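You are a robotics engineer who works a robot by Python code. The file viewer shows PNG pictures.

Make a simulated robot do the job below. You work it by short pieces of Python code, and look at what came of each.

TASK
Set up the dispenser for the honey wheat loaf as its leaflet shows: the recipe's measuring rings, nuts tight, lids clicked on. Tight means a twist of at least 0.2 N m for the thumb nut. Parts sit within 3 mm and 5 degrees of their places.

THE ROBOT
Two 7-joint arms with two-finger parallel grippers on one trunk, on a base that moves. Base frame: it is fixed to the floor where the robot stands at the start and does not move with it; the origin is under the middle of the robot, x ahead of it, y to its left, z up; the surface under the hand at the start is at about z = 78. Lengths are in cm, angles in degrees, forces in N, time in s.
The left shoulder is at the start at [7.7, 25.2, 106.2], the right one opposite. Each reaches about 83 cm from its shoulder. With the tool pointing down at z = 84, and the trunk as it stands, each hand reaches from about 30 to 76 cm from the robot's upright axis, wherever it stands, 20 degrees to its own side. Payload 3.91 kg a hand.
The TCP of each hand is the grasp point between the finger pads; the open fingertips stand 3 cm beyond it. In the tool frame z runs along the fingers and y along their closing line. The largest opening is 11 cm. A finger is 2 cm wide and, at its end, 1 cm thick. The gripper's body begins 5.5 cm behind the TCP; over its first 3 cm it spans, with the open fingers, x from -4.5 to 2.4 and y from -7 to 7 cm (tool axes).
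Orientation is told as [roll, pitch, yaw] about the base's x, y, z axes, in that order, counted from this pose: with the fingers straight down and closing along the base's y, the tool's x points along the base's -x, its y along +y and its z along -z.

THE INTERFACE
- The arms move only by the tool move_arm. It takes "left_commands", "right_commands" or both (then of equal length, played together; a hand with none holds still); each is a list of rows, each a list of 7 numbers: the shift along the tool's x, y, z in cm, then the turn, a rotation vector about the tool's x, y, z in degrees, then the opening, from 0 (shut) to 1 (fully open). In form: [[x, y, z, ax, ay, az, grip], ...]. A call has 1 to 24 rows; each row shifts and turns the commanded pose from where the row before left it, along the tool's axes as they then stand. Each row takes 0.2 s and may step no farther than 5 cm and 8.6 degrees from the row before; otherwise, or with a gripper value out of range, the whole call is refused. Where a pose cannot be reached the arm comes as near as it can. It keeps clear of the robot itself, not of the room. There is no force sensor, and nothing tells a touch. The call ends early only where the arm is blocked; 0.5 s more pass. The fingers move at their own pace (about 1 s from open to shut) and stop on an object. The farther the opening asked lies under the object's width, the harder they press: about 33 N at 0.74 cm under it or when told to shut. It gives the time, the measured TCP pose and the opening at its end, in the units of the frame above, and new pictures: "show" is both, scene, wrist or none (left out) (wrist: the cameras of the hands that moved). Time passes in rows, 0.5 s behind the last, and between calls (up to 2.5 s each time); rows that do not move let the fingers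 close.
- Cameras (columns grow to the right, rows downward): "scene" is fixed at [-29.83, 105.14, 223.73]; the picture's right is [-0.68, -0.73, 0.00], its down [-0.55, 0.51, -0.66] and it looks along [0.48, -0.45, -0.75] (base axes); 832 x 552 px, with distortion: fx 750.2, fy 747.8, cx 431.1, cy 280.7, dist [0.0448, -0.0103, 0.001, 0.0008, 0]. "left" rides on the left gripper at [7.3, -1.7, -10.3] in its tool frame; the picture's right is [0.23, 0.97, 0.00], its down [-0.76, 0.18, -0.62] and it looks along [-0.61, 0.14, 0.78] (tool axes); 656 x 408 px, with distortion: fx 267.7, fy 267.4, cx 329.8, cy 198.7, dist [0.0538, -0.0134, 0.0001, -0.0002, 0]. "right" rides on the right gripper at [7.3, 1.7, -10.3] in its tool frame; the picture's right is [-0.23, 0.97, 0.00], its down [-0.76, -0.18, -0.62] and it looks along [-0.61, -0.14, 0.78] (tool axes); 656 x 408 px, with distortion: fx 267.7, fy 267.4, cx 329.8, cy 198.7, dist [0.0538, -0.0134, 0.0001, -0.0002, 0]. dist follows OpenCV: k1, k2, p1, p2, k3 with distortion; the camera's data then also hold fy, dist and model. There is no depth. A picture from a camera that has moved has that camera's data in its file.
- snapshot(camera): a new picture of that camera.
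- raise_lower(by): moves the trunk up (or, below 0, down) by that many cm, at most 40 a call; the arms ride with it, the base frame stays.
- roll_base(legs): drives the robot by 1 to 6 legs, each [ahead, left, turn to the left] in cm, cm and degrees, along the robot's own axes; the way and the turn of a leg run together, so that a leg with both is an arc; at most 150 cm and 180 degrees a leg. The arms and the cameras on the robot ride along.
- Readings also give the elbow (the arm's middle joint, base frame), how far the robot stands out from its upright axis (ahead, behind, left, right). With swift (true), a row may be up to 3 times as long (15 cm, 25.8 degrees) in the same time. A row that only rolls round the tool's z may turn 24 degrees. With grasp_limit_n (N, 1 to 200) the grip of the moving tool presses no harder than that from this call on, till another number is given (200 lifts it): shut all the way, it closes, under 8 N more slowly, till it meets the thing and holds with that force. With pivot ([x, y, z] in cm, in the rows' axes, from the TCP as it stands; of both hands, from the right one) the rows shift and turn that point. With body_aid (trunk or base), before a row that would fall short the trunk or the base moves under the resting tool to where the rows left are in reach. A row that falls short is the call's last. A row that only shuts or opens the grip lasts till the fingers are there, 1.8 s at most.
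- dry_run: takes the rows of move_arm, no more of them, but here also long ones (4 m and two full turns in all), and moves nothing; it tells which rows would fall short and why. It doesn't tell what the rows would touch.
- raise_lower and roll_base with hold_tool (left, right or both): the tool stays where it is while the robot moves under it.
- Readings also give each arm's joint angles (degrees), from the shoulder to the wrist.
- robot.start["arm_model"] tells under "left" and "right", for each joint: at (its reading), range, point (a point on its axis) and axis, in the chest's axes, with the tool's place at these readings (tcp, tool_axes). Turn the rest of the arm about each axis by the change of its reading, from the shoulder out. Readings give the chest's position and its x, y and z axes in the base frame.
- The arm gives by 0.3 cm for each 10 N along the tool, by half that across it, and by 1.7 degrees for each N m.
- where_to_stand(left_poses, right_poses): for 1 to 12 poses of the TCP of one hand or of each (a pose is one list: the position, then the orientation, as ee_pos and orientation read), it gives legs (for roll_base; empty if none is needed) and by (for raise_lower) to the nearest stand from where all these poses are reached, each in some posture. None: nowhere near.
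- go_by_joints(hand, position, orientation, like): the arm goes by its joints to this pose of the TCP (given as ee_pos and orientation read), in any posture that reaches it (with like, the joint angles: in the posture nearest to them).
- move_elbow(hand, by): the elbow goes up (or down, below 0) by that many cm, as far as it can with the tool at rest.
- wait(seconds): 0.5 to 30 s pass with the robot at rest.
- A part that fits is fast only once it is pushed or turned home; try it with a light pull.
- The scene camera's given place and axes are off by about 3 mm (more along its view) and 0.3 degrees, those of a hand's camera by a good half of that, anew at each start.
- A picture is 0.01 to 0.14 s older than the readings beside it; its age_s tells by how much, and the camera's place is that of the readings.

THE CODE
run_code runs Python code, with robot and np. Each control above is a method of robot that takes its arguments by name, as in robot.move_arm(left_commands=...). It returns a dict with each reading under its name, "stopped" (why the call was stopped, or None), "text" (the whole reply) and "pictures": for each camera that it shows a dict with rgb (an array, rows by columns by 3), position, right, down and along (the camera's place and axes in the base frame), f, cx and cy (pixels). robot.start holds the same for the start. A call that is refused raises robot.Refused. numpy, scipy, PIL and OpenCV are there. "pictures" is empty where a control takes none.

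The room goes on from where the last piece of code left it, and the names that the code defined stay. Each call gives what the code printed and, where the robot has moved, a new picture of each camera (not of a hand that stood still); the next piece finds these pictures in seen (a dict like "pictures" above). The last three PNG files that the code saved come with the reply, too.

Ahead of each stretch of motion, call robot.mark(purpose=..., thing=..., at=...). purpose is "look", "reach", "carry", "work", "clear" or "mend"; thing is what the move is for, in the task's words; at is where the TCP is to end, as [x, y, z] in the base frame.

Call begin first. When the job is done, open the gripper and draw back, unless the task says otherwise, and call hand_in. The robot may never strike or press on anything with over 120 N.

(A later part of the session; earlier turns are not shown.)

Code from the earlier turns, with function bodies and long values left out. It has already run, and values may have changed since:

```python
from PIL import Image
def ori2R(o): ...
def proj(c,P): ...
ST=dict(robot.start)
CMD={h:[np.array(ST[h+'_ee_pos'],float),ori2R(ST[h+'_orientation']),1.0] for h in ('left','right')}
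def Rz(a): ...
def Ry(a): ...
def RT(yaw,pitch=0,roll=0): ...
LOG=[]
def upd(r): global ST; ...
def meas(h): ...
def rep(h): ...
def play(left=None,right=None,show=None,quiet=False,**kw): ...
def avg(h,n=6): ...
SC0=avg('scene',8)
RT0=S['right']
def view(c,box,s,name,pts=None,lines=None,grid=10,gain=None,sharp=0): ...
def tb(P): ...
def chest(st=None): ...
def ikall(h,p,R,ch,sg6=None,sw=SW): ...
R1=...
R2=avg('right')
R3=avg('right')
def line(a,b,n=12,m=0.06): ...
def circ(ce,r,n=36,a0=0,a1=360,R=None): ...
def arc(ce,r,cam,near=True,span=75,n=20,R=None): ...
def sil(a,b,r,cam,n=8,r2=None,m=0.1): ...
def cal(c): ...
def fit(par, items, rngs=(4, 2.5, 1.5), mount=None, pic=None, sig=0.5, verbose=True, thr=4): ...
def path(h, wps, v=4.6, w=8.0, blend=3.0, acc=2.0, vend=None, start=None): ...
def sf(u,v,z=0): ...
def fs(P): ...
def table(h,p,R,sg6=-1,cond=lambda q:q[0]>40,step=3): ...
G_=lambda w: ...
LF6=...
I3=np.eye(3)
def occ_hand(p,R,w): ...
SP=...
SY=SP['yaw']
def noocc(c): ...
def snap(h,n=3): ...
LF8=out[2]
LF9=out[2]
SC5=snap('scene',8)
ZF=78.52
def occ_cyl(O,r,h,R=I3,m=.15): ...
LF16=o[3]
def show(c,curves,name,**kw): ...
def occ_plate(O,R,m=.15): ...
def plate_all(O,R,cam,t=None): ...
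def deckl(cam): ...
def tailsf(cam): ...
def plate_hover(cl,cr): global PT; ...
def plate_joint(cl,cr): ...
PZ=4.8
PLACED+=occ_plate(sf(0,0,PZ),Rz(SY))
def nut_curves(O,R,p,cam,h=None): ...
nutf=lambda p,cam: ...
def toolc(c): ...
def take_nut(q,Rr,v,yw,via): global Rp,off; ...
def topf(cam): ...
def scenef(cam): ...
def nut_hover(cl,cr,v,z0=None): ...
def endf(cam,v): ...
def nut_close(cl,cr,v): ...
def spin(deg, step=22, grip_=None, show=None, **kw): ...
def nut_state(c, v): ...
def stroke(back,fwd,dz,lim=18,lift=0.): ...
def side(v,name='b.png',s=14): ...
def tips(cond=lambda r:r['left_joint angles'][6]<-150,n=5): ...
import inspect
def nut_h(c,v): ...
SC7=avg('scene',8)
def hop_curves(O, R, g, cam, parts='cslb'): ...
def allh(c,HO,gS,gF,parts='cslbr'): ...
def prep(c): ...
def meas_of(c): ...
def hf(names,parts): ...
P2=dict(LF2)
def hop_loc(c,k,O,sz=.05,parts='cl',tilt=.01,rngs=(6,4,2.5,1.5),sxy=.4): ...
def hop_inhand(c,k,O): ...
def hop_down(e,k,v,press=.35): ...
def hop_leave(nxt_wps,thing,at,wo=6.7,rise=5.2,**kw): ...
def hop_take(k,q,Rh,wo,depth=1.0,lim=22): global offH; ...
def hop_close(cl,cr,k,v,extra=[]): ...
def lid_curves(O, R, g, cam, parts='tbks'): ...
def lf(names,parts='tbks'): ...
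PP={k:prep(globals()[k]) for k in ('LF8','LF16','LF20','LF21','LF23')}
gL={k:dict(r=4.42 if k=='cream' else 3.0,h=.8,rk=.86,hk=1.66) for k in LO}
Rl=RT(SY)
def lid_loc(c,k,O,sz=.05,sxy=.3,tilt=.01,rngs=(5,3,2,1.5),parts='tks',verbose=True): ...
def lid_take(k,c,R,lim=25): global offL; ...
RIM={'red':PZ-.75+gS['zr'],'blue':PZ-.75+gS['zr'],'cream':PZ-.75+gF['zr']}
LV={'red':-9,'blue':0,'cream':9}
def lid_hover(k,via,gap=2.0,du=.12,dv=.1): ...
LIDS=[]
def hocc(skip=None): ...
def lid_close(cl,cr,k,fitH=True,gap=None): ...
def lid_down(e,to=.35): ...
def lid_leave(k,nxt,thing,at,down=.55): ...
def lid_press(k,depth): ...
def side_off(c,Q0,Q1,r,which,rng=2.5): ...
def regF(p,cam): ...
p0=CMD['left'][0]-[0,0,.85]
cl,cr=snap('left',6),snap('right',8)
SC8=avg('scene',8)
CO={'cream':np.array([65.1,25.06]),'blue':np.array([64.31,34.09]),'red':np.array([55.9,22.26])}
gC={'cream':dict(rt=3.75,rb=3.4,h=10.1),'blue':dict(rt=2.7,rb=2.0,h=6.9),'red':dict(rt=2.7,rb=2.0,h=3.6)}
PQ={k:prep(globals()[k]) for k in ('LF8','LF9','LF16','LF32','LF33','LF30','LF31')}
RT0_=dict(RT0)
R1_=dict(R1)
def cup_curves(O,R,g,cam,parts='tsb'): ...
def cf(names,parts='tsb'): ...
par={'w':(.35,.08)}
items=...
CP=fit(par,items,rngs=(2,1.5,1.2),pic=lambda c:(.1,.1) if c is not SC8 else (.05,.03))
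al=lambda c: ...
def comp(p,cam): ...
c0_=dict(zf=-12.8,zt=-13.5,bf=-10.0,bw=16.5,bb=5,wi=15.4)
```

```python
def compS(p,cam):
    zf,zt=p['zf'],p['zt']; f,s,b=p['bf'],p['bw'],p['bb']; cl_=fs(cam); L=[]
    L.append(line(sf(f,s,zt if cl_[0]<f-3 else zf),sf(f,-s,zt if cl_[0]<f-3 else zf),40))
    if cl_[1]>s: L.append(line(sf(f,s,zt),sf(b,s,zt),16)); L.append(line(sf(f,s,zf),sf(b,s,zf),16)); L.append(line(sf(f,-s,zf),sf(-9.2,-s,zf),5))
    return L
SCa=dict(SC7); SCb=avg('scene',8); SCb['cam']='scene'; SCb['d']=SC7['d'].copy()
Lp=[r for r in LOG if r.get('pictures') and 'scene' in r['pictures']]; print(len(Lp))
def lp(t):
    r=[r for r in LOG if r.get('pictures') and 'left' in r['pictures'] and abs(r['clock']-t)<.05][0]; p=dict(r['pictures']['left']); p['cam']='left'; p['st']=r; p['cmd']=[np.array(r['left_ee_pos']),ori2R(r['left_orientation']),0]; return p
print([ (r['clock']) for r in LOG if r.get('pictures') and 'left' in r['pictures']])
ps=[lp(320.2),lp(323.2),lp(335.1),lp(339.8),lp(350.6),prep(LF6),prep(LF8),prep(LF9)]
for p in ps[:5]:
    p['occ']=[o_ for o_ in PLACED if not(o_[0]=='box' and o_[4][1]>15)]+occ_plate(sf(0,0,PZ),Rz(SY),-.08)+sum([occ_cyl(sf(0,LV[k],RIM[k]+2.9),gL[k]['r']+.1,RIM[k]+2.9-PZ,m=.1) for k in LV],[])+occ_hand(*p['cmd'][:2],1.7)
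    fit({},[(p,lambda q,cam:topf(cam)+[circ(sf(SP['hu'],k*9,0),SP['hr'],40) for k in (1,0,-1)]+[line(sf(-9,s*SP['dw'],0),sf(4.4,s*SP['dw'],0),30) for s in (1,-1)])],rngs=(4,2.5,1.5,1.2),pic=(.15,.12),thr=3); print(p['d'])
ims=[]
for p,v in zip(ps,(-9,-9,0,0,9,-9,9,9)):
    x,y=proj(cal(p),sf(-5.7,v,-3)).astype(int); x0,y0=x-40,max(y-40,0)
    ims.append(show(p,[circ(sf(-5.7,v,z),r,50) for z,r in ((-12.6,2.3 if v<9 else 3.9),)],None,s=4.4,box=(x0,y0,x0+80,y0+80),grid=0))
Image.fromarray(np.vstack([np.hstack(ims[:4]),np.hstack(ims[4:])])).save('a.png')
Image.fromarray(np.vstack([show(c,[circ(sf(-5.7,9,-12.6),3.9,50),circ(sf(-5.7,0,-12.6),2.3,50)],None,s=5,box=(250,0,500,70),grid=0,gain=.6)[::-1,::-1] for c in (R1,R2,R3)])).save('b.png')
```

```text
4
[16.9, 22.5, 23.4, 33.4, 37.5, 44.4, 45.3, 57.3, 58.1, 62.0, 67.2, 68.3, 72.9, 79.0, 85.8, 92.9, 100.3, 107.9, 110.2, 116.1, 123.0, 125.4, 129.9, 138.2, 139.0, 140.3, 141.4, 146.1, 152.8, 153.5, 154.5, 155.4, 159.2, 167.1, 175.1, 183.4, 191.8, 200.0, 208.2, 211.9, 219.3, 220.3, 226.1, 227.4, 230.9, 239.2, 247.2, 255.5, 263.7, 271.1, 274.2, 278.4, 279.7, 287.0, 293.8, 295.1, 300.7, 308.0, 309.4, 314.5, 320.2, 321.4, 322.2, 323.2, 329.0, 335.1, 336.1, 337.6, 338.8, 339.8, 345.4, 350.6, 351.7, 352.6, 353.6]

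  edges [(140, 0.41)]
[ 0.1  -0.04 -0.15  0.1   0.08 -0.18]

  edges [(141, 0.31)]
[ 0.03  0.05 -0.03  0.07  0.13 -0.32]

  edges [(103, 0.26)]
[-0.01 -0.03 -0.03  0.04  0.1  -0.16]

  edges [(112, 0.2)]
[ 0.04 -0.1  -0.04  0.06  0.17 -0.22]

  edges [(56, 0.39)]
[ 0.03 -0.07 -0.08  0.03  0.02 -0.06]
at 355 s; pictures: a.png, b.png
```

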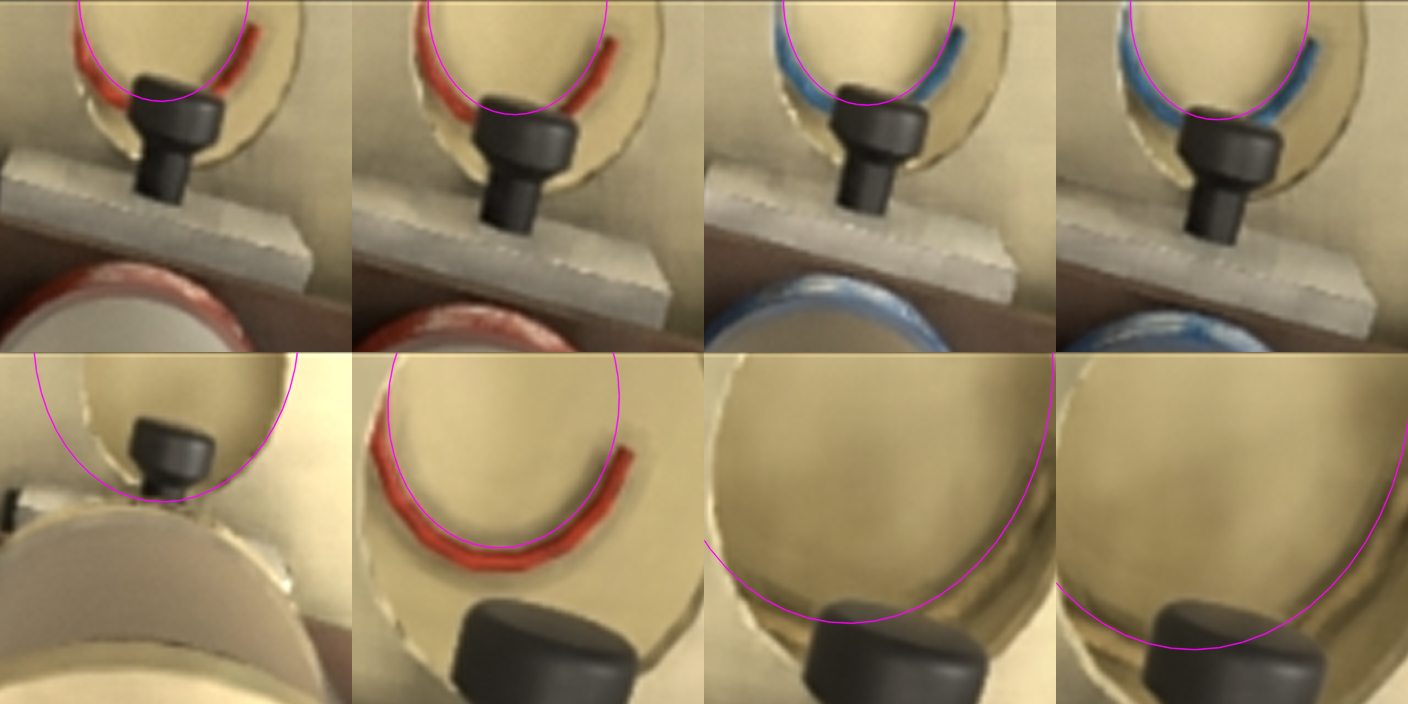

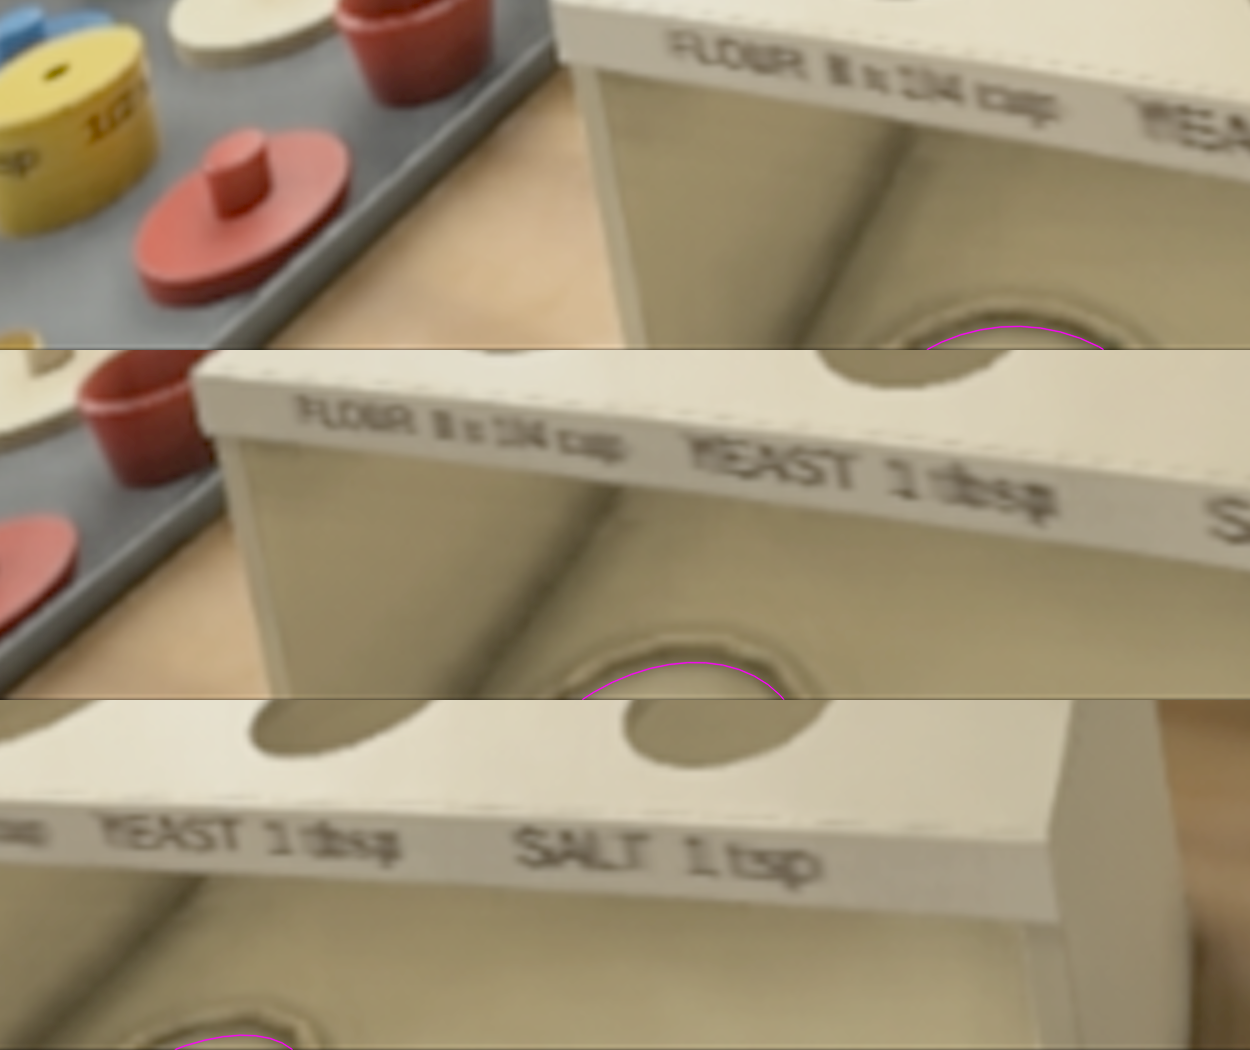

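```python
SCs=dict(SC0); SCs['cam']='scene'; RT0_=dict(RT0)
def cS(p,cam):
    zf,zt=p['zf'],p['zt']; f,s,b=p['bf'],p['bw'],p['bb']
    return [line(sf(f,s,zt),sf(f,-s*.6,zt),40),line(sf(f,s,zt),sf(b,s,zt),16),line(sf(-9.03,15.94,zf),sf(3,15.94,zf),16)]
def cR(p,cam):
    zf,zt=p['zf'],p['zt']; f,s,b=p['bf'],p['bw'],p['bb']
    return [line(sf(f,s,zt),sf(f,-s,zt),40),line(sf(f,s,zt),sf(b,s,zt),16),line(sf(f,-s,zf),sf(-9.2,-s,zf),6)]
BP=fit(dict(zf=(-12.8,.3),zt=(-13.5,.3),bf=(-10.5,.5),bw=(16.1,.4),bb=(4.5,.01)),[(noocc(SCs),cS),(noocc(RT0_),cR)],rngs=(3,2,1.5))
Image.fromarray(np.hstack([show(SCs,cS(BP,0),None,s=6,box=(470,190,590,290),grid=0),show(RT0_,cR(BP,0),None,s=4.3,box=(200,30,380,170),grid=0)[:600][::-1,::-1]])).save('a.png')
def RC(yaw,th): return RT(yaw+180,90-th)
GB=1.5
def tcp_for(G,R): return np.array(G,float)-R[:,2]*GB
ch=chest(); print(ST['left_joint angles'])
for nm,G,yws in (('red',np.r_[CO['red'],ZF+2.7],(15,30)),('blue',np.r_[CO['blue'],ZF+5.3],(-40,15)),('cream',np.r_[CO['cream'],ZF+6.8],(15,40)),('R',sf(-5.7,-9,-10.1),(SY,)),('R0',sf(-15,-9,-10.1),(SY,)),('B',sf(-5.7,0,-7.5),(SY,)),('B0',sf(-15,0,-7.5),(SY,)),('C',sf(-5.7,9,-6),(SY,)),('C0',sf(-16,9,-6),(SY,))):
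    for yw in yws:
        R=RC(yw,25); print(nm,yw); table('left',tcp_for(G,R),R,step=5,cond=lambda q:q[0]>10 and q[2]<40)
```

```text
zf=-12.63(0.08) zt=-13.13(0.12) bf=-10.31(0.02) bw=16.04(0.04) bb=4.50(0.01)
  edges [(65, 0.3), (62, 0.12)]
[134.5, 36.7, -89.7, 100.7, 107.1, -98.6, 89.8]
red 15
 d=32.0
    [ 31.  73. -57. 131. -27. -77. -72.] elbow [ 34.  37. 103.] 13
    [  94.   73. -127.  131.  -23.  -85.  -55.] elbow [ 42.  34. 109.] 13
red 30
 d=32.8
    [ 11.  48. -25. 130. -31. -84. -94.] elbow [26. 32. 92.] 14
    [ 29.  62. -49. 130. -24. -92. -78.] elbow [34. 34. 98.] 14
    [ 69.  67. -95. 130. -15. -99. -60.] elbow [ 41.  33. 104.] 14
    [ 104.   59. -137.  130.   -5. -102.  -42.] elbow [ 47.  28. 109.] 10
blue -40
 d=51.2
    [ 18.  38.  33.  85.  94. -68. 113.] elbow [28. 29. 90.] 47
blue 15
 d=39.4
    [ 114.   86. -134.  115.  -19.  -53.  -58.] elbow [ 37.  38. 113.] 13
cream 15
 d=36.1
    [  16.   14.   14.  122.   -4.  -54. -158.] elbow [22. 18. 83.] 14
    [  13.   31.    5.  122.   -8.  -56. -136.] elbow [24. 26. 87.] 22
    [  14.   48.   -6.  122.  -11.  -59. -115.] elbow [28. 32. 92.] 22
    [ 21.  64. -23. 122. -12. -63. -95.] elbow [ 33.  36. 100.] 22
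    [ 58.  77. -69. 122. -12. -67. -75.] elbow [ 38.  36. 107.] 22
    [ 121.   72. -140.  122.  -10.  -70.  -56.] elbow [ 43.  33. 114.] 7
    [ 31. -16.  37. 122.   5. -55. 157.] elbow [24. -0. 83.] 7
cream 40
 d=38.3
    [  26.    0.   10.  118.  -39.  -65. -143.] elbow [24.  8. 82.] 23
    [  25.   17.   -1.  118.  -34.  -76. -128.] elbow [27. 17. 83.] 26
    [  27.   33.  -13.  118.  -27.  -85. -112.] elbow [31. 24. 87.] 26
    [ 35.  48. -30. 118. -18. -92. -96.] elbow [35. 29. 93.] 23
    [ 54.  60. -57. 118.  -8. -96. -79.] elbow [ 40.  31. 100.] 19
    [  89.   64. -100.  118.    3.  -97.  -61.] elbow [ 45.  30. 107.] 18
    [ 119.   56. -136.  118.   14.  -94.  -44.] elbow [ 49.  26. 114.] 11
    [  31.  -16.   22.  118.  -40.  -54. -159.] elbow [24. -1. 83.] 7
R 15.432076309709721
 d=51.3
    [  38.  -16.  -50.   85.  -62.  -85. -110.] elbow [25. -5. 85.] 7
    [  49.   -9.  -63.   85.  -48.  -96. -102.] elbow [32. -4. 86.] 14
    [  62.   -4.  -77.   85.  -31. -105.  -91.] elbow [38. -3. 89.] 10
    [  74.   -3.  -91.   85.  -13. -110.  -77.] elbow [43. -4. 93.] 5
    [  87.   -5. -106.   85.    7. -111.  -62.] elbow [46. -7. 99.] 4
    [  99.  -10. -119.   85.   26. -107.  -48.] elbow [ 47. -10. 105.] 8
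    [ 110.  -18. -132.   85.   43.  -99.  -36.] elbow [ 46. -13. 110.] 5
R0 15.432076309709721
 d=50.3
    [  34.  -16.  -63.   88.  -65.  -95. -105.] elbow [22. -5. 84.] 7
    [  46.  -11.  -75.   88.  -50. -108.  -98.] elbow [29. -5. 86.] 7
B 15.432076309709721
 d=42.5
    [  30.   -5.  -48.  108.  -60.  -87. -120.] elbow [24.  2. 82.] 18
    [  43.    4.  -61.  108.  -49. -100. -110.] elbow [32.  4. 84.] 15
    [  57.   10.  -75.  108.  -34. -111.  -97.] elbow [39.  5. 87.] 4
    [ 115.   -6. -133.  108.   41. -107.  -28.] elbow [ 50.  -8. 113.] 8
    [ 126.  -18. -143.  108.   54.  -95.  -16.] elbow [ 46. -13. 119.] 4
    [  19.  -17.  -38.  108.  -70.  -71. -127.] elbow [16. -2. 84.] 6
B0 15.432076309709721
 d=41.2
    [  27.   -4.  -63.  111.  -66.  -99. -114.] elbow [22.  3. 82.] 16
    [  42.    2.  -75.  111.  -53. -114. -105.] elbow [30.  3. 83.] 1
    [ 116.  -20. -133.  111.   54. -113.  -15.] elbow [ 45. -15. 113.] 2
    [  14.  -12.  -53.  111.  -77.  -83. -120.] elbow [13.  1. 83.] 11
C 15.432076309709721
 d=34.7
    [  21.    4.  -43.  126.  -57.  -85. -126.] elbow [21.  9. 82.] 18
    [  34.   15.  -56.  126.  -49.  -99. -115.] elbow [29. 12. 83.] 16
    [  50.   23.  -71.  126.  -37. -112. -101.] elbow [38. 13. 87.] 3
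    [ 117.    5. -136.  126.   35. -113.  -22.] elbow [ 53.  -2. 114.] 2
    [ 128.   -9. -146.  126.   48. -101.   -7.] elbow [ 49.  -9. 120.] 1
    [  10.   -9.  -33.  126.  -63.  -69. -135.] elbow [13.  4. 83.] 14
C0 15.432076309709721
 d=33.0
    [  21.    9.  -65.  129.  -68. -102. -117.] elbow [21. 11. 82.] 13
at 355 s; pictures: a.png
```

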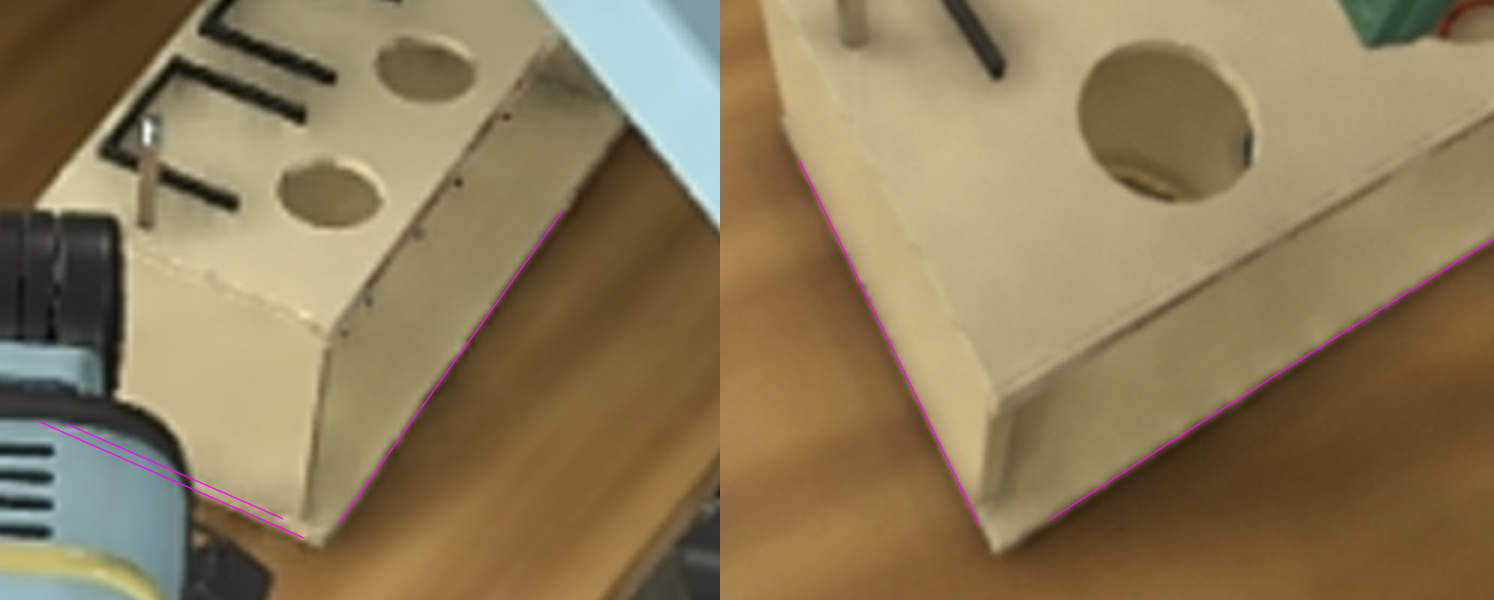

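```python
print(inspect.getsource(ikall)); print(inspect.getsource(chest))
seen_=set()
for r in LOG:
    if 'chest position' in r:
        k=(round(r['chest position'][2]),round(r['robot x, y, heading'][2]))
        if k not in seen_: seen_.add(k); print(r['clock'],r['robot x, y, heading'],r['chest position'],r['chest axes'],r['trunk travel left (down, up)'])
print(robot.start['text'])
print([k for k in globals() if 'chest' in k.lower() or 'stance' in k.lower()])
```

```text
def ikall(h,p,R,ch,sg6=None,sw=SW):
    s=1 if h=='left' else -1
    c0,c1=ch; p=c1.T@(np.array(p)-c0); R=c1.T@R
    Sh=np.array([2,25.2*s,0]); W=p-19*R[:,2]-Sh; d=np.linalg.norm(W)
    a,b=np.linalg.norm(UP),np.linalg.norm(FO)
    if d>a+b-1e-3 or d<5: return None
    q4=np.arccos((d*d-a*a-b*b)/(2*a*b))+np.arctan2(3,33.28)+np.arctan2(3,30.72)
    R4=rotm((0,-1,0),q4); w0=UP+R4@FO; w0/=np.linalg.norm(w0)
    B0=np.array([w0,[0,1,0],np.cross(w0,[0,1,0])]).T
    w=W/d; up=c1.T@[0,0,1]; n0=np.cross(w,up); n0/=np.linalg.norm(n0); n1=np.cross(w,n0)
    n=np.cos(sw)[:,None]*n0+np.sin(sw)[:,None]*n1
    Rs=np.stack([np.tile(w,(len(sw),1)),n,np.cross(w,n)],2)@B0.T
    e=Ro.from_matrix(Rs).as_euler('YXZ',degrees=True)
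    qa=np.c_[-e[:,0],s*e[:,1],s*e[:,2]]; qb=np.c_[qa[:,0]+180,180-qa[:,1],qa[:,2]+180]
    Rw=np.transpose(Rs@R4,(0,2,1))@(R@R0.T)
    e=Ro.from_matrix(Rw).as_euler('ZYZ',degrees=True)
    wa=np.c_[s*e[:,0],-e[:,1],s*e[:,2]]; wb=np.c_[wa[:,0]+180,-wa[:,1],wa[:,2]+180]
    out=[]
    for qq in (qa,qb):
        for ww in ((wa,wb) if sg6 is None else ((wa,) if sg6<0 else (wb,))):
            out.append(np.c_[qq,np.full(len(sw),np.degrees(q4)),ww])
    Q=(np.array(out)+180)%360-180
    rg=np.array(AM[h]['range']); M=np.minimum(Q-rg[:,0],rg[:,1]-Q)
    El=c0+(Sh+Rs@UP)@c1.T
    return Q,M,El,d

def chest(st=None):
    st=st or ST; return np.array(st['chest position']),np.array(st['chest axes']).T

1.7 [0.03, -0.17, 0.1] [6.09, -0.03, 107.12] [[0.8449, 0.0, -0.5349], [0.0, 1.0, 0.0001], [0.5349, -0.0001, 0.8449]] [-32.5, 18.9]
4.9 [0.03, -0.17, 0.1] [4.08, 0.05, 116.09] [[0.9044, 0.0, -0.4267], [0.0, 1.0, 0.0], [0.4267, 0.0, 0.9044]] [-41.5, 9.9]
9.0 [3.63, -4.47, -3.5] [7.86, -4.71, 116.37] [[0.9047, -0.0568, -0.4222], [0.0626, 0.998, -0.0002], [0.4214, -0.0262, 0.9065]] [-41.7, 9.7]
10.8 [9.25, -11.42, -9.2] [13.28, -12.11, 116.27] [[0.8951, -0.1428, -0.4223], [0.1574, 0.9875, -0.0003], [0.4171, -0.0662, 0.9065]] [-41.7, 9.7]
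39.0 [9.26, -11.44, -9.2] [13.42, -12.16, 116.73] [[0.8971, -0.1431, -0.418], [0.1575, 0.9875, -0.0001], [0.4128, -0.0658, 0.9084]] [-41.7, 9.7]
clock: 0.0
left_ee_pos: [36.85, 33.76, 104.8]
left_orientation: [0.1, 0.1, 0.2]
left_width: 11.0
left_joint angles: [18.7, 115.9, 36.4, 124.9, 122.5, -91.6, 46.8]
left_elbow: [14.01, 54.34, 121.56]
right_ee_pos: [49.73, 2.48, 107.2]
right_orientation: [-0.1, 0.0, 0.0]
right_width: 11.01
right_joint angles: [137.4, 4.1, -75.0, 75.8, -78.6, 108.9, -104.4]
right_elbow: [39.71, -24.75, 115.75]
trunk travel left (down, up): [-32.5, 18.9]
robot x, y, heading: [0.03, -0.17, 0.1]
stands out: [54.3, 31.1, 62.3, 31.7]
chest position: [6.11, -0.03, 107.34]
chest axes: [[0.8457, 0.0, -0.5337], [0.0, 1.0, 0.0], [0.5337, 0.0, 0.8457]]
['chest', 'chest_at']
at 355 s; pictures: none, as the robot has not moved
```

```python
def chest2(x,y,hd,dz):
    t=-dz/9.; pit=24.9+t*(32.3-24.9); off=np.array([4.15+t*1.95,0,116.5-t*9.2])
    return np.array([x,y,0])+Rz(hd)@off,Rz(hd)@Ry(-pit)
print(chest2(9.26,-11.44,-9.2,0),chest())
SWc=np.radians(np.arange(-180,180,10.))
def marg(p,R,ch):
    o=ikall('left',p,R,ch,-1,SWc)
    if o is None: return -50,None,None
    Q,M,El,d=o; m=np.minimum(M.min(2),(63.5-d)*5); m=np.where(El[None,:,2]>94,m,-50)
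    i,j=np.unravel_index(m.argmax(),m.shape); return m[i,j],Q[i,j],El[j]
def poses(th):
    S=[(sf(-5.7,-9,-10.1),SY),(sf(-14.5,-9,-9.6),SY),(sf(-5.7,0,-7.5),SY),(sf(-14.5,0,-7),SY),(sf(-5.7,9,-6),SY),(sf(-16,9,-5.5),SY)]
    T=[(np.r_[CO['red'],ZF+2.7],30),(np.r_[CO['blue'],ZF+5.3],20),(np.r_[CO['cream'],ZF+6.8],40)]
    return [(tcp_for(G,RC(yw,th)),RC(yw,th)) for G,yw in S+T]
res=[]; PS=poses(27)
for x in np.arange(-20,15,5.):
    for y in np.arange(-40,-9,5.):
        for hd in (-20,-9.2,0,10,20):
            for dz in (0,-9):
                ch=chest2(x,y,hd,dz); ms=[]
                for p,R in PS:
                    ms.append(marg(p,R,ch)[0])
                    if ms[-1]<5: break
                res.append((min(ms),x,y,hd,dz,np.round(ms)))
res.sort(key=lambda r:-r[0])
for r in res[:14]: print(r)
print([r for r in res if r[3]==-9.2 and r[4]==0][:6])
```

```text
(array([ 13.36, -12.1 , 116.5 ]), array([[ 0.9 ,  0.16, -0.42],
       [-0.15,  0.99,  0.07],
       [ 0.42,  0.  ,  0.91]])) (array([ 13.24, -12.18, 116.01]), array([[ 0.89,  0.16,  0.42],
       [-0.14,  0.99, -0.07],
       [-0.43,  0.  ,  0.9 ]]))
(np.float64(18.980383771061753), np.float64(-15.0), np.float64(-15.0), -9.2, -9, array([21., 21., 31., 22., 30., 19., 44., 37., 36.]))
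(np.float64(18.386853201970084), np.float64(-15.0), np.float64(-20.0), -20, 0, array([32., 26., 34., 20., 35., 20., 56., 18., 28.]))
(np.float64(18.209293982311777), np.float64(-10.0), np.float64(-20.0), 0, -9, array([21., 18., 31., 22., 29., 19., 46., 35., 39.]))
(np.float64(18.174928765511318), np.float64(-20.0), np.float64(-20.0), -20, -9, array([38., 26., 34., 22., 35., 20., 53., 18., 26.]))
(np.float64(17.983233260904242), np.float64(-5.0), np.float64(-25.0), 0, 0, array([29., 21., 32., 18., 35., 19., 53., 22., 34.]))
(np.float64(17.042585006816253), np.float64(0.0), np.float64(-25.0), 10, 0, array([20., 19., 31., 17., 34., 18., 52., 26., 37.]))
(np.float64(17.031100780582477), np.float64(-20.0), np.float64(-15.0), -20, -9, array([25., 27., 32., 21., 31., 17., 48., 29., 31.]))
(np.float64(17.013360157613135), np.float64(-15.0), np.float64(-20.0), -9.2, -9, array([32., 25., 31., 20., 31., 17., 50., 27., 33.]))
(np.float64(16.284143378382907), np.float64(-10.0), np.float64(-25.0), 0, -9, array([30., 23., 31., 20., 33., 16., 49., 24., 34.]))
(np.float64(16.16688705891187), np.float64(-5.0), np.float64(-25.0), 10, -9, array([19., 17., 30., 22., 31., 16., 47., 29., 38.]))
(np.float64(15.968505545300445), np.float64(-10.0), np.float64(-20.0), -9.2, 0, array([29., 23., 31., 19., 32., 16., 53., 26., 33.]))
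(np.float64(15.903255762607422), np.float64(-15.0), np.float64(-25.0), -9.2, -9, array([36., 25., 33., 22., 36., 17., 53., 16., 27.]))
(np.float64(14.892628573758628), np.float64(-10.0), np.float64(-25.0), -9.2, 0, array([36., 24., 34., 20., 38., 21., 56., 15., 28.]))
(np.float64(14.71104272837799), np.float64(5.0), np.float64(-30.0), 20, 0, array([21., 20., 34., 20., 33., 16., 55., 15., 33.]))
[(np.float64(15.968505545300445), np.float64(-10.0), np.float64(-20.0), -9.2, 0, array([29., 23., 31., 19., 32., 16., 53., 26., 33.])), (np.float64(14.892628573758628), np.float64(-10.0), np.float64(-25.0), -9.2, 0, array([36., 24., 34., 20., 38., 21., 56., 15., 28.])), (np.float64(13.379006219070902), np.float64(-10.0), np.float64(-15.0), -9.2, 0, array([15., 21., 32., 19., 28., 13., 49., 35., 36.])), (np.float64(12.733595268593248), np.float64(-5.0), np.float64(-25.0), -9.2, 0, array([29., 17., 27., 13., 29., 14., 46., 34., 50.])), (np.float64(11.221695007179108), np.float64(-5.0), np.float64(-30.0), -9.2, 0, array([31., 17., 32., 18., 27., 11., 51., 20., 42.])), (np.float64(10.387837532297496), np.float64(-5.0), np.float64(-10.0), -9.2, 0, array([12., 12., 25., 16., 20., 10., 36., 57., 38.]))]
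at 355 s; pictures: none, as the robot has not moved
```

```python
def chest2(x,y,hd,dz):
    t=-dz/9.; pit=25.1+t*(32.3-25.1); off=np.array([4.1+t*1.95,0,116.3-t*9.1])
    return np.array([x,y,0])+Rz(hd)@off,Rz(hd)@Ry(pit)
print(np.abs(chest2(9.26,-11.44,-9.2,0)[1]-chest()[1]).max())
res=[]
for x in np.arange(-20,11,5.):
    for y in np.arange(-35,-9,5.):
        for hd in (-20,-9.2,0,10):
            for dz in (0,-9):
                ch=chest2(x,y,hd,dz); ms=[]
                for p,R in PS:
                    ms.append(marg(p,R,ch)[0])
                    if ms[-1]<5: break
                res.append((round(min(ms),1),x,y,hd,dz,np.round(ms)))
res.sort(key=lambda r:-r[0])
for r in res[:10]: print(*r)
for r in [r for r in res if r[3]==-9.2 and r[4]==0][:6]: print(*r)
for st_ in [res[0][1:5],[r for r in res if r[3]==-9.2 and r[4]==0][0][1:5]]:
    ch=chest2(*st_); print(st_)
    for p,R in PS:
        m,Q,El=marg(p,R,ch); print('  ',round(m),Q.round(),tb(El).round())
```

```text
0.0036573661849980676
19.3 -15.0 -15.0 -9.2 -9 [23. 22. 32. 23. 30. 19. 43. 39. 38.]
18.8 -20.0 -20.0 -20 -9 [36. 25. 33. 22. 34. 19. 51. 21. 29.]
18.8 -10.0 -20.0 0 -9 [22. 19. 31. 23. 30. 19. 44. 38. 41.]
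17.7 -10.0 -25.0 -9.2 0 [36. 23. 32. 19. 34. 18. 54. 18. 31.]
17.0 -15.0 -20.0 -9.2 -9 [32. 24. 31. 22. 31. 17. 48. 30. 35.]
16.7 -20.0 -15.0 -20 -9 [28. 26. 32. 20. 30. 17. 47. 31. 33.]
15.9 -15.0 -20.0 -20 0 [36. 25. 32. 20. 32. 16. 53. 22. 31.]
15.5 -15.0 -25.0 -9.2 -9 [35. 24. 33. 21. 35. 16. 51. 18. 30.]
15.4 -15.0 -20.0 0 -9 [16. 20. 34. 25. 36. 22. 51. 15. 17.]
14.9 -10.0 -20.0 0 0 [15. 19. 35. 24. 35. 19. 54. 16. 20.]
17.7 -10.0 -25.0 -9.2 0 [36. 23. 32. 19. 34. 18. 54. 18. 31.]
14.4 -10.0 -15.0 -9.2 0 [19. 21. 29. 18. 27. 14. 45. 39. 40.]
13.6 -10.0 -20.0 -9.2 0 [30. 24. 30. 18. 30. 14. 51. 30. 37.]
10.6 -5.0 -25.0 -9.2 0 [27. 16. 25. 12. 27. 11. 43. 38. 54.]
9.8 -5.0 -10.0 -9.2 0 [14. 13. 24. 16. 20. 10. 34. 55. 35.]
8.8 -5.0 -15.0 -9.2 0 [24. 16. 24. 16. 21.  9. 38. 60. 41.]
(np.float64(-15.0), np.float64(-15.0), -9.2, -9)
   23 [104.  -0. -89.  59.  10. -81. -85.] [27. -5. 96.]
   22 [ 115.   -1. -108.   76.   27.  -93.  -67.] [ 28.  -6. 101.]
   32 [ 124.   14. -115.   85.   30.  -83.  -67.] [ 31.   3. 106.]
   23 [ 132.    8. -124.   99.   40.  -91.  -52.] [ 30.  -0. 110.]
   30 [ 128.   30. -117.  102.   27.  -84.  -65.] [ 32.  12. 108.]
   19 [ 137.   21. -127.  119.   36.  -96.  -47.] [ 31.   8. 113.]
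   43 [ 109.   61. -100.   98.   13.  -72.  -77.] [ 25.  29. 101.]
   39 [  87.   60.  -58.   71.   21.  -41. -117.] [23. 29. 97.]
   38 [  93.   44.  -58.   70.    6.  -72. -102.] [27. 21. 95.]
(np.float64(-10.0), np.float64(-25.0), -9.2, 0)
   36 [  99.   14. -110.   75.   14.  -79.  -65.] [ 31.  -7. 105.]
   23 [ 106.    9. -123.   91.   23.  -92.  -51.] [ 31. -10. 109.]
   32 [ 68.  29. -64.  95. -12. -83. -96.] [25.  4. 94.]
   19 [ 110.   24. -124.  110.   18.  -96.  -50.] [ 33.  -1. 111.]
   34 [ 66.  45. -64. 108.  -7. -81. -94.] [24. 13. 97.]
   18 [ 64.  46. -73. 125. -13. -97. -88.] [23. 14. 97.]
   54 [  39.   54.  -26.   90.   -7.  -55. -100.] [16. 21. 96.]
   18 [  56.   51.  -20.   54.   25.  -24. -147.] [21. 18. 98.]
   31 [  59.   35.  -14.   65.  -14.  -55. -120.] [23. 10. 94.]
at 355 s; pictures: none, as the robot has not moved
```

```python
p0=CMD['left'][0].copy(); robot.mark(purpose='clear',thing='cream lid',at=(p0+[0,0,3.4]).tolist())
w0=[(p0+[0,0,.1],Rl,G_(3.6)),(p0+[0,0,.4],Rl,G_(3.6))]
play(left=w0+path('left',[(p0+[0,0,3.6],Rl,G_(3.6),2.2)],start=list(w0[-1])))
RA=snap('right',8); Image.fromarray(view(RA,(200,60,470,230),5,None,grid=0,gain=.7,sharp=.5)[::-1,::-1]).save('a.png')
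def roll(leg):
    b0=np.array(ST['robot x, y, heading']); r=robot.roll_base(legs=[leg]); upd(r); b1=np.array(ST['robot x, y, heading']); Rr_=Rz(b1[2]-b0[2])
    for h in CMD:
        p,R,g=CMD[h]; CMD[h]=[np.r_[b1[:2],0]+Rr_@(p-np.r_[b0[:2],0]),Rr_@R,g]; rep(h)
    print(b0,b1,r['stopped']); return r
robot.mark(purpose='reach',thing='cups (stand back for a side grip)',at=(CMD['left'][0]+[-21.3,-7.3,0]).tolist())
r=roll([-20,-10.5,0]); print(r['text'])
```

```text
left pos [ 59.5   -2.76 114.5 ] ori [0.1, -0.1, 15.4] w 3.64 | meas-cmd [ 0.18  0.05 -0.04] [ 0.12 -0.07 -0.03] | J [137.8, 35.6, -88.8, 97.4, 110.3, -101.5, 88.7] stopped None t 356.2
left pos [ 38.01  -9.86 114.35] ori [0.1, -0.1, 15.5] w 3.64 | meas-cmd [ 0.49  0.09 -0.19] [ 0.12 -0.07 -0.23] | J [137.7, 35.7, -88.8, 97.4, 110.2, -101.5, 88.6] stopped None t 358.5
right pos [ 28.53 -39.28 105.89] ori [-0.1, -55.0, 53.9] w 11.01 | meas-cmd [ 0.26  0.07 -0.13] [-0.03 -0.05 -0.48] | J [144.5, 64.8, -119.7, 134.4, -89.3, 24.7, -172.8] stopped None t 358.5
[  9.26 -11.44  -9.2 ] [-12.49 -18.84  -8.9 ] None
clock: 358.5
left_ee_pos: [38.01, -9.86, 114.35]
left_orientation: [0.1, -0.1, 15.5]
left_width: 3.64
left_joint angles: [137.7, 35.7, -88.8, 97.4, 110.2, -101.5, 88.6]
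left_elbow: [26.71, 18.14, 126.27]
right_ee_pos: [28.53, -39.28, 105.89]
right_orientation: [-0.1, -55.0, 53.9]
right_width: 11.01
right_joint angles: [144.5, 64.8, -119.7, 134.4, -89.3, 24.7, -172.8]
right_elbow: [0.38, -75.68, 121.98]
trunk travel left (down, up): [-41.4, 10.0]
robot x, y, heading: [-12.49, -18.84, -8.9]
stands out: [53.2, 28.5, 48.8, 61.3]
chest position: [-7.91, -19.41, 116.0]
chest axes: [[0.8929, -0.1412, -0.4276], [0.1561, 0.9877, -0.0002], [0.4224, -0.0666, 0.9039]]
at 359 s; pictures: scene, right, left, a.png
```

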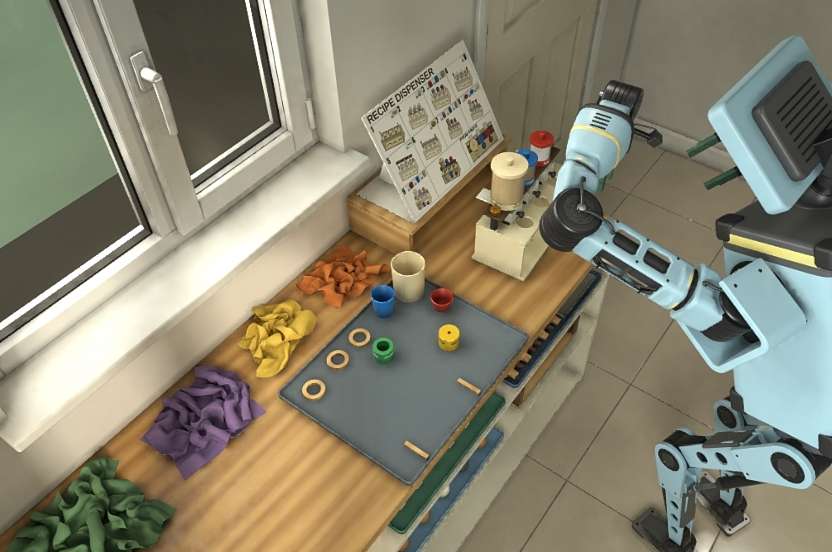

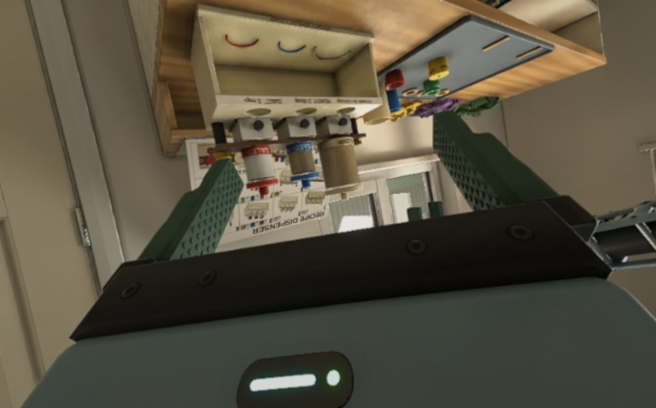

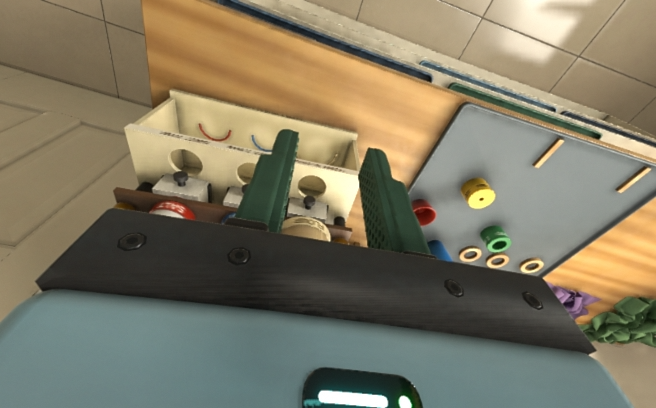

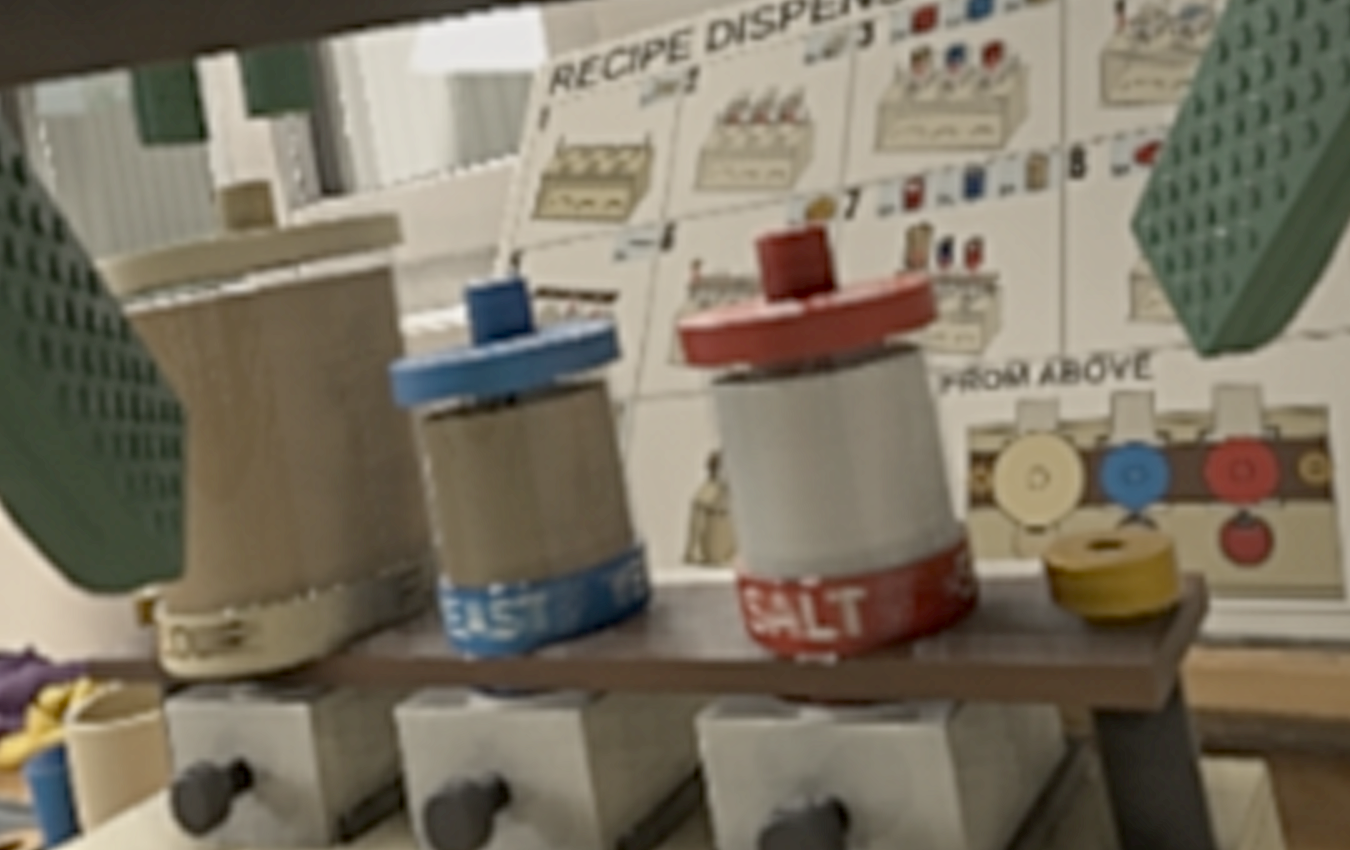

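```python
for h in CMD:
    p,R,g=CMD[h]; CMD[h]=[p+[.26,.07,0],Rz(-.28)@R,g]
R5=avg('right',12); R5['cam']='right'; R5['st']=dict(ST); R5['d']=np.zeros(6); LF34=snap('left',12); LF34['d']=np.zeros(6); LF34['occ']=occ_hand(*meas('left'),3.64)
def front(p,cam):
    cl_=fs(cam); w=15.94; f=-9.03; zf=p['zf']; L=[]
    L.append(line(sf(f,w,-1.65),sf(f,-w,-1.65),60,.02)); L.append(line(sf(f,w,0),sf(f,-w,0),60,.02))
    L.append(line(sf(p['bf'],16,p['zt']),sf(p['bf'],-16,p['zt']),60,.02))
    for k in (1,0,-1): L.append(circ(sf(-5.7,9*k,0),2.21,24))
    for s in (1,-1):
        L.append(line(sf(f,s*w,0),sf(-1,s*w,0),14)); L.append(line(sf(p['uw'],s*w,-1.8),sf(p['uw'],s*w,zf+.3),16))
    L+= [line(sf(-2.7,-16,4.0),sf(-2.7,4,4.0),40)]
    return L
def stops(p,cam):
    L=[]
    for k,n in ((-1,'rr'),(0,'rb'),(1,'rc')):
        O=sf(p['su'],9*k+p['sv'],p['zf']); a0=SY
        L.append(circ(O,p[n],24,a0-65,a0+65)); L.append(circ(O+[0,0,p['hs']],p[n]+p['ws'],24,a0-65,a0+65))
    return L
FP=dict(zf=-12.7,zt=-13.3,bf=-10.3,uw=-9.0,su=-5.7,sv=0,rr=2.3,rb=2.35,rc=3.95,hs=.4,ws=.3)
Image.fromarray(np.vstack([show(R5,front(FP,cal(R5)['position'])+stops(FP,0),None,s=6,box=(180,0,400,135),grid=0,gain=.7)[::-1,::-1],show(LF34,front(FP,cal(LF34)['position'])+stops(FP,0),None,s=5.28,box=(115,80,365,215),grid=0)[::-1,::-1][:,:1320]])).save('a.png')
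Image.fromarray(np.vstack([view(R5,(180,0,400,135),6,None,grid=0,gain=.7,sharp=.5)[::-1,::-1],view(LF34,(115,80,365,215),5.28,None,grid=0,sharp=.5)[::-1,::-1][:,:1320]])).save('b.png')
```

```text
at 359 s; pictures: a.png, b.png
```

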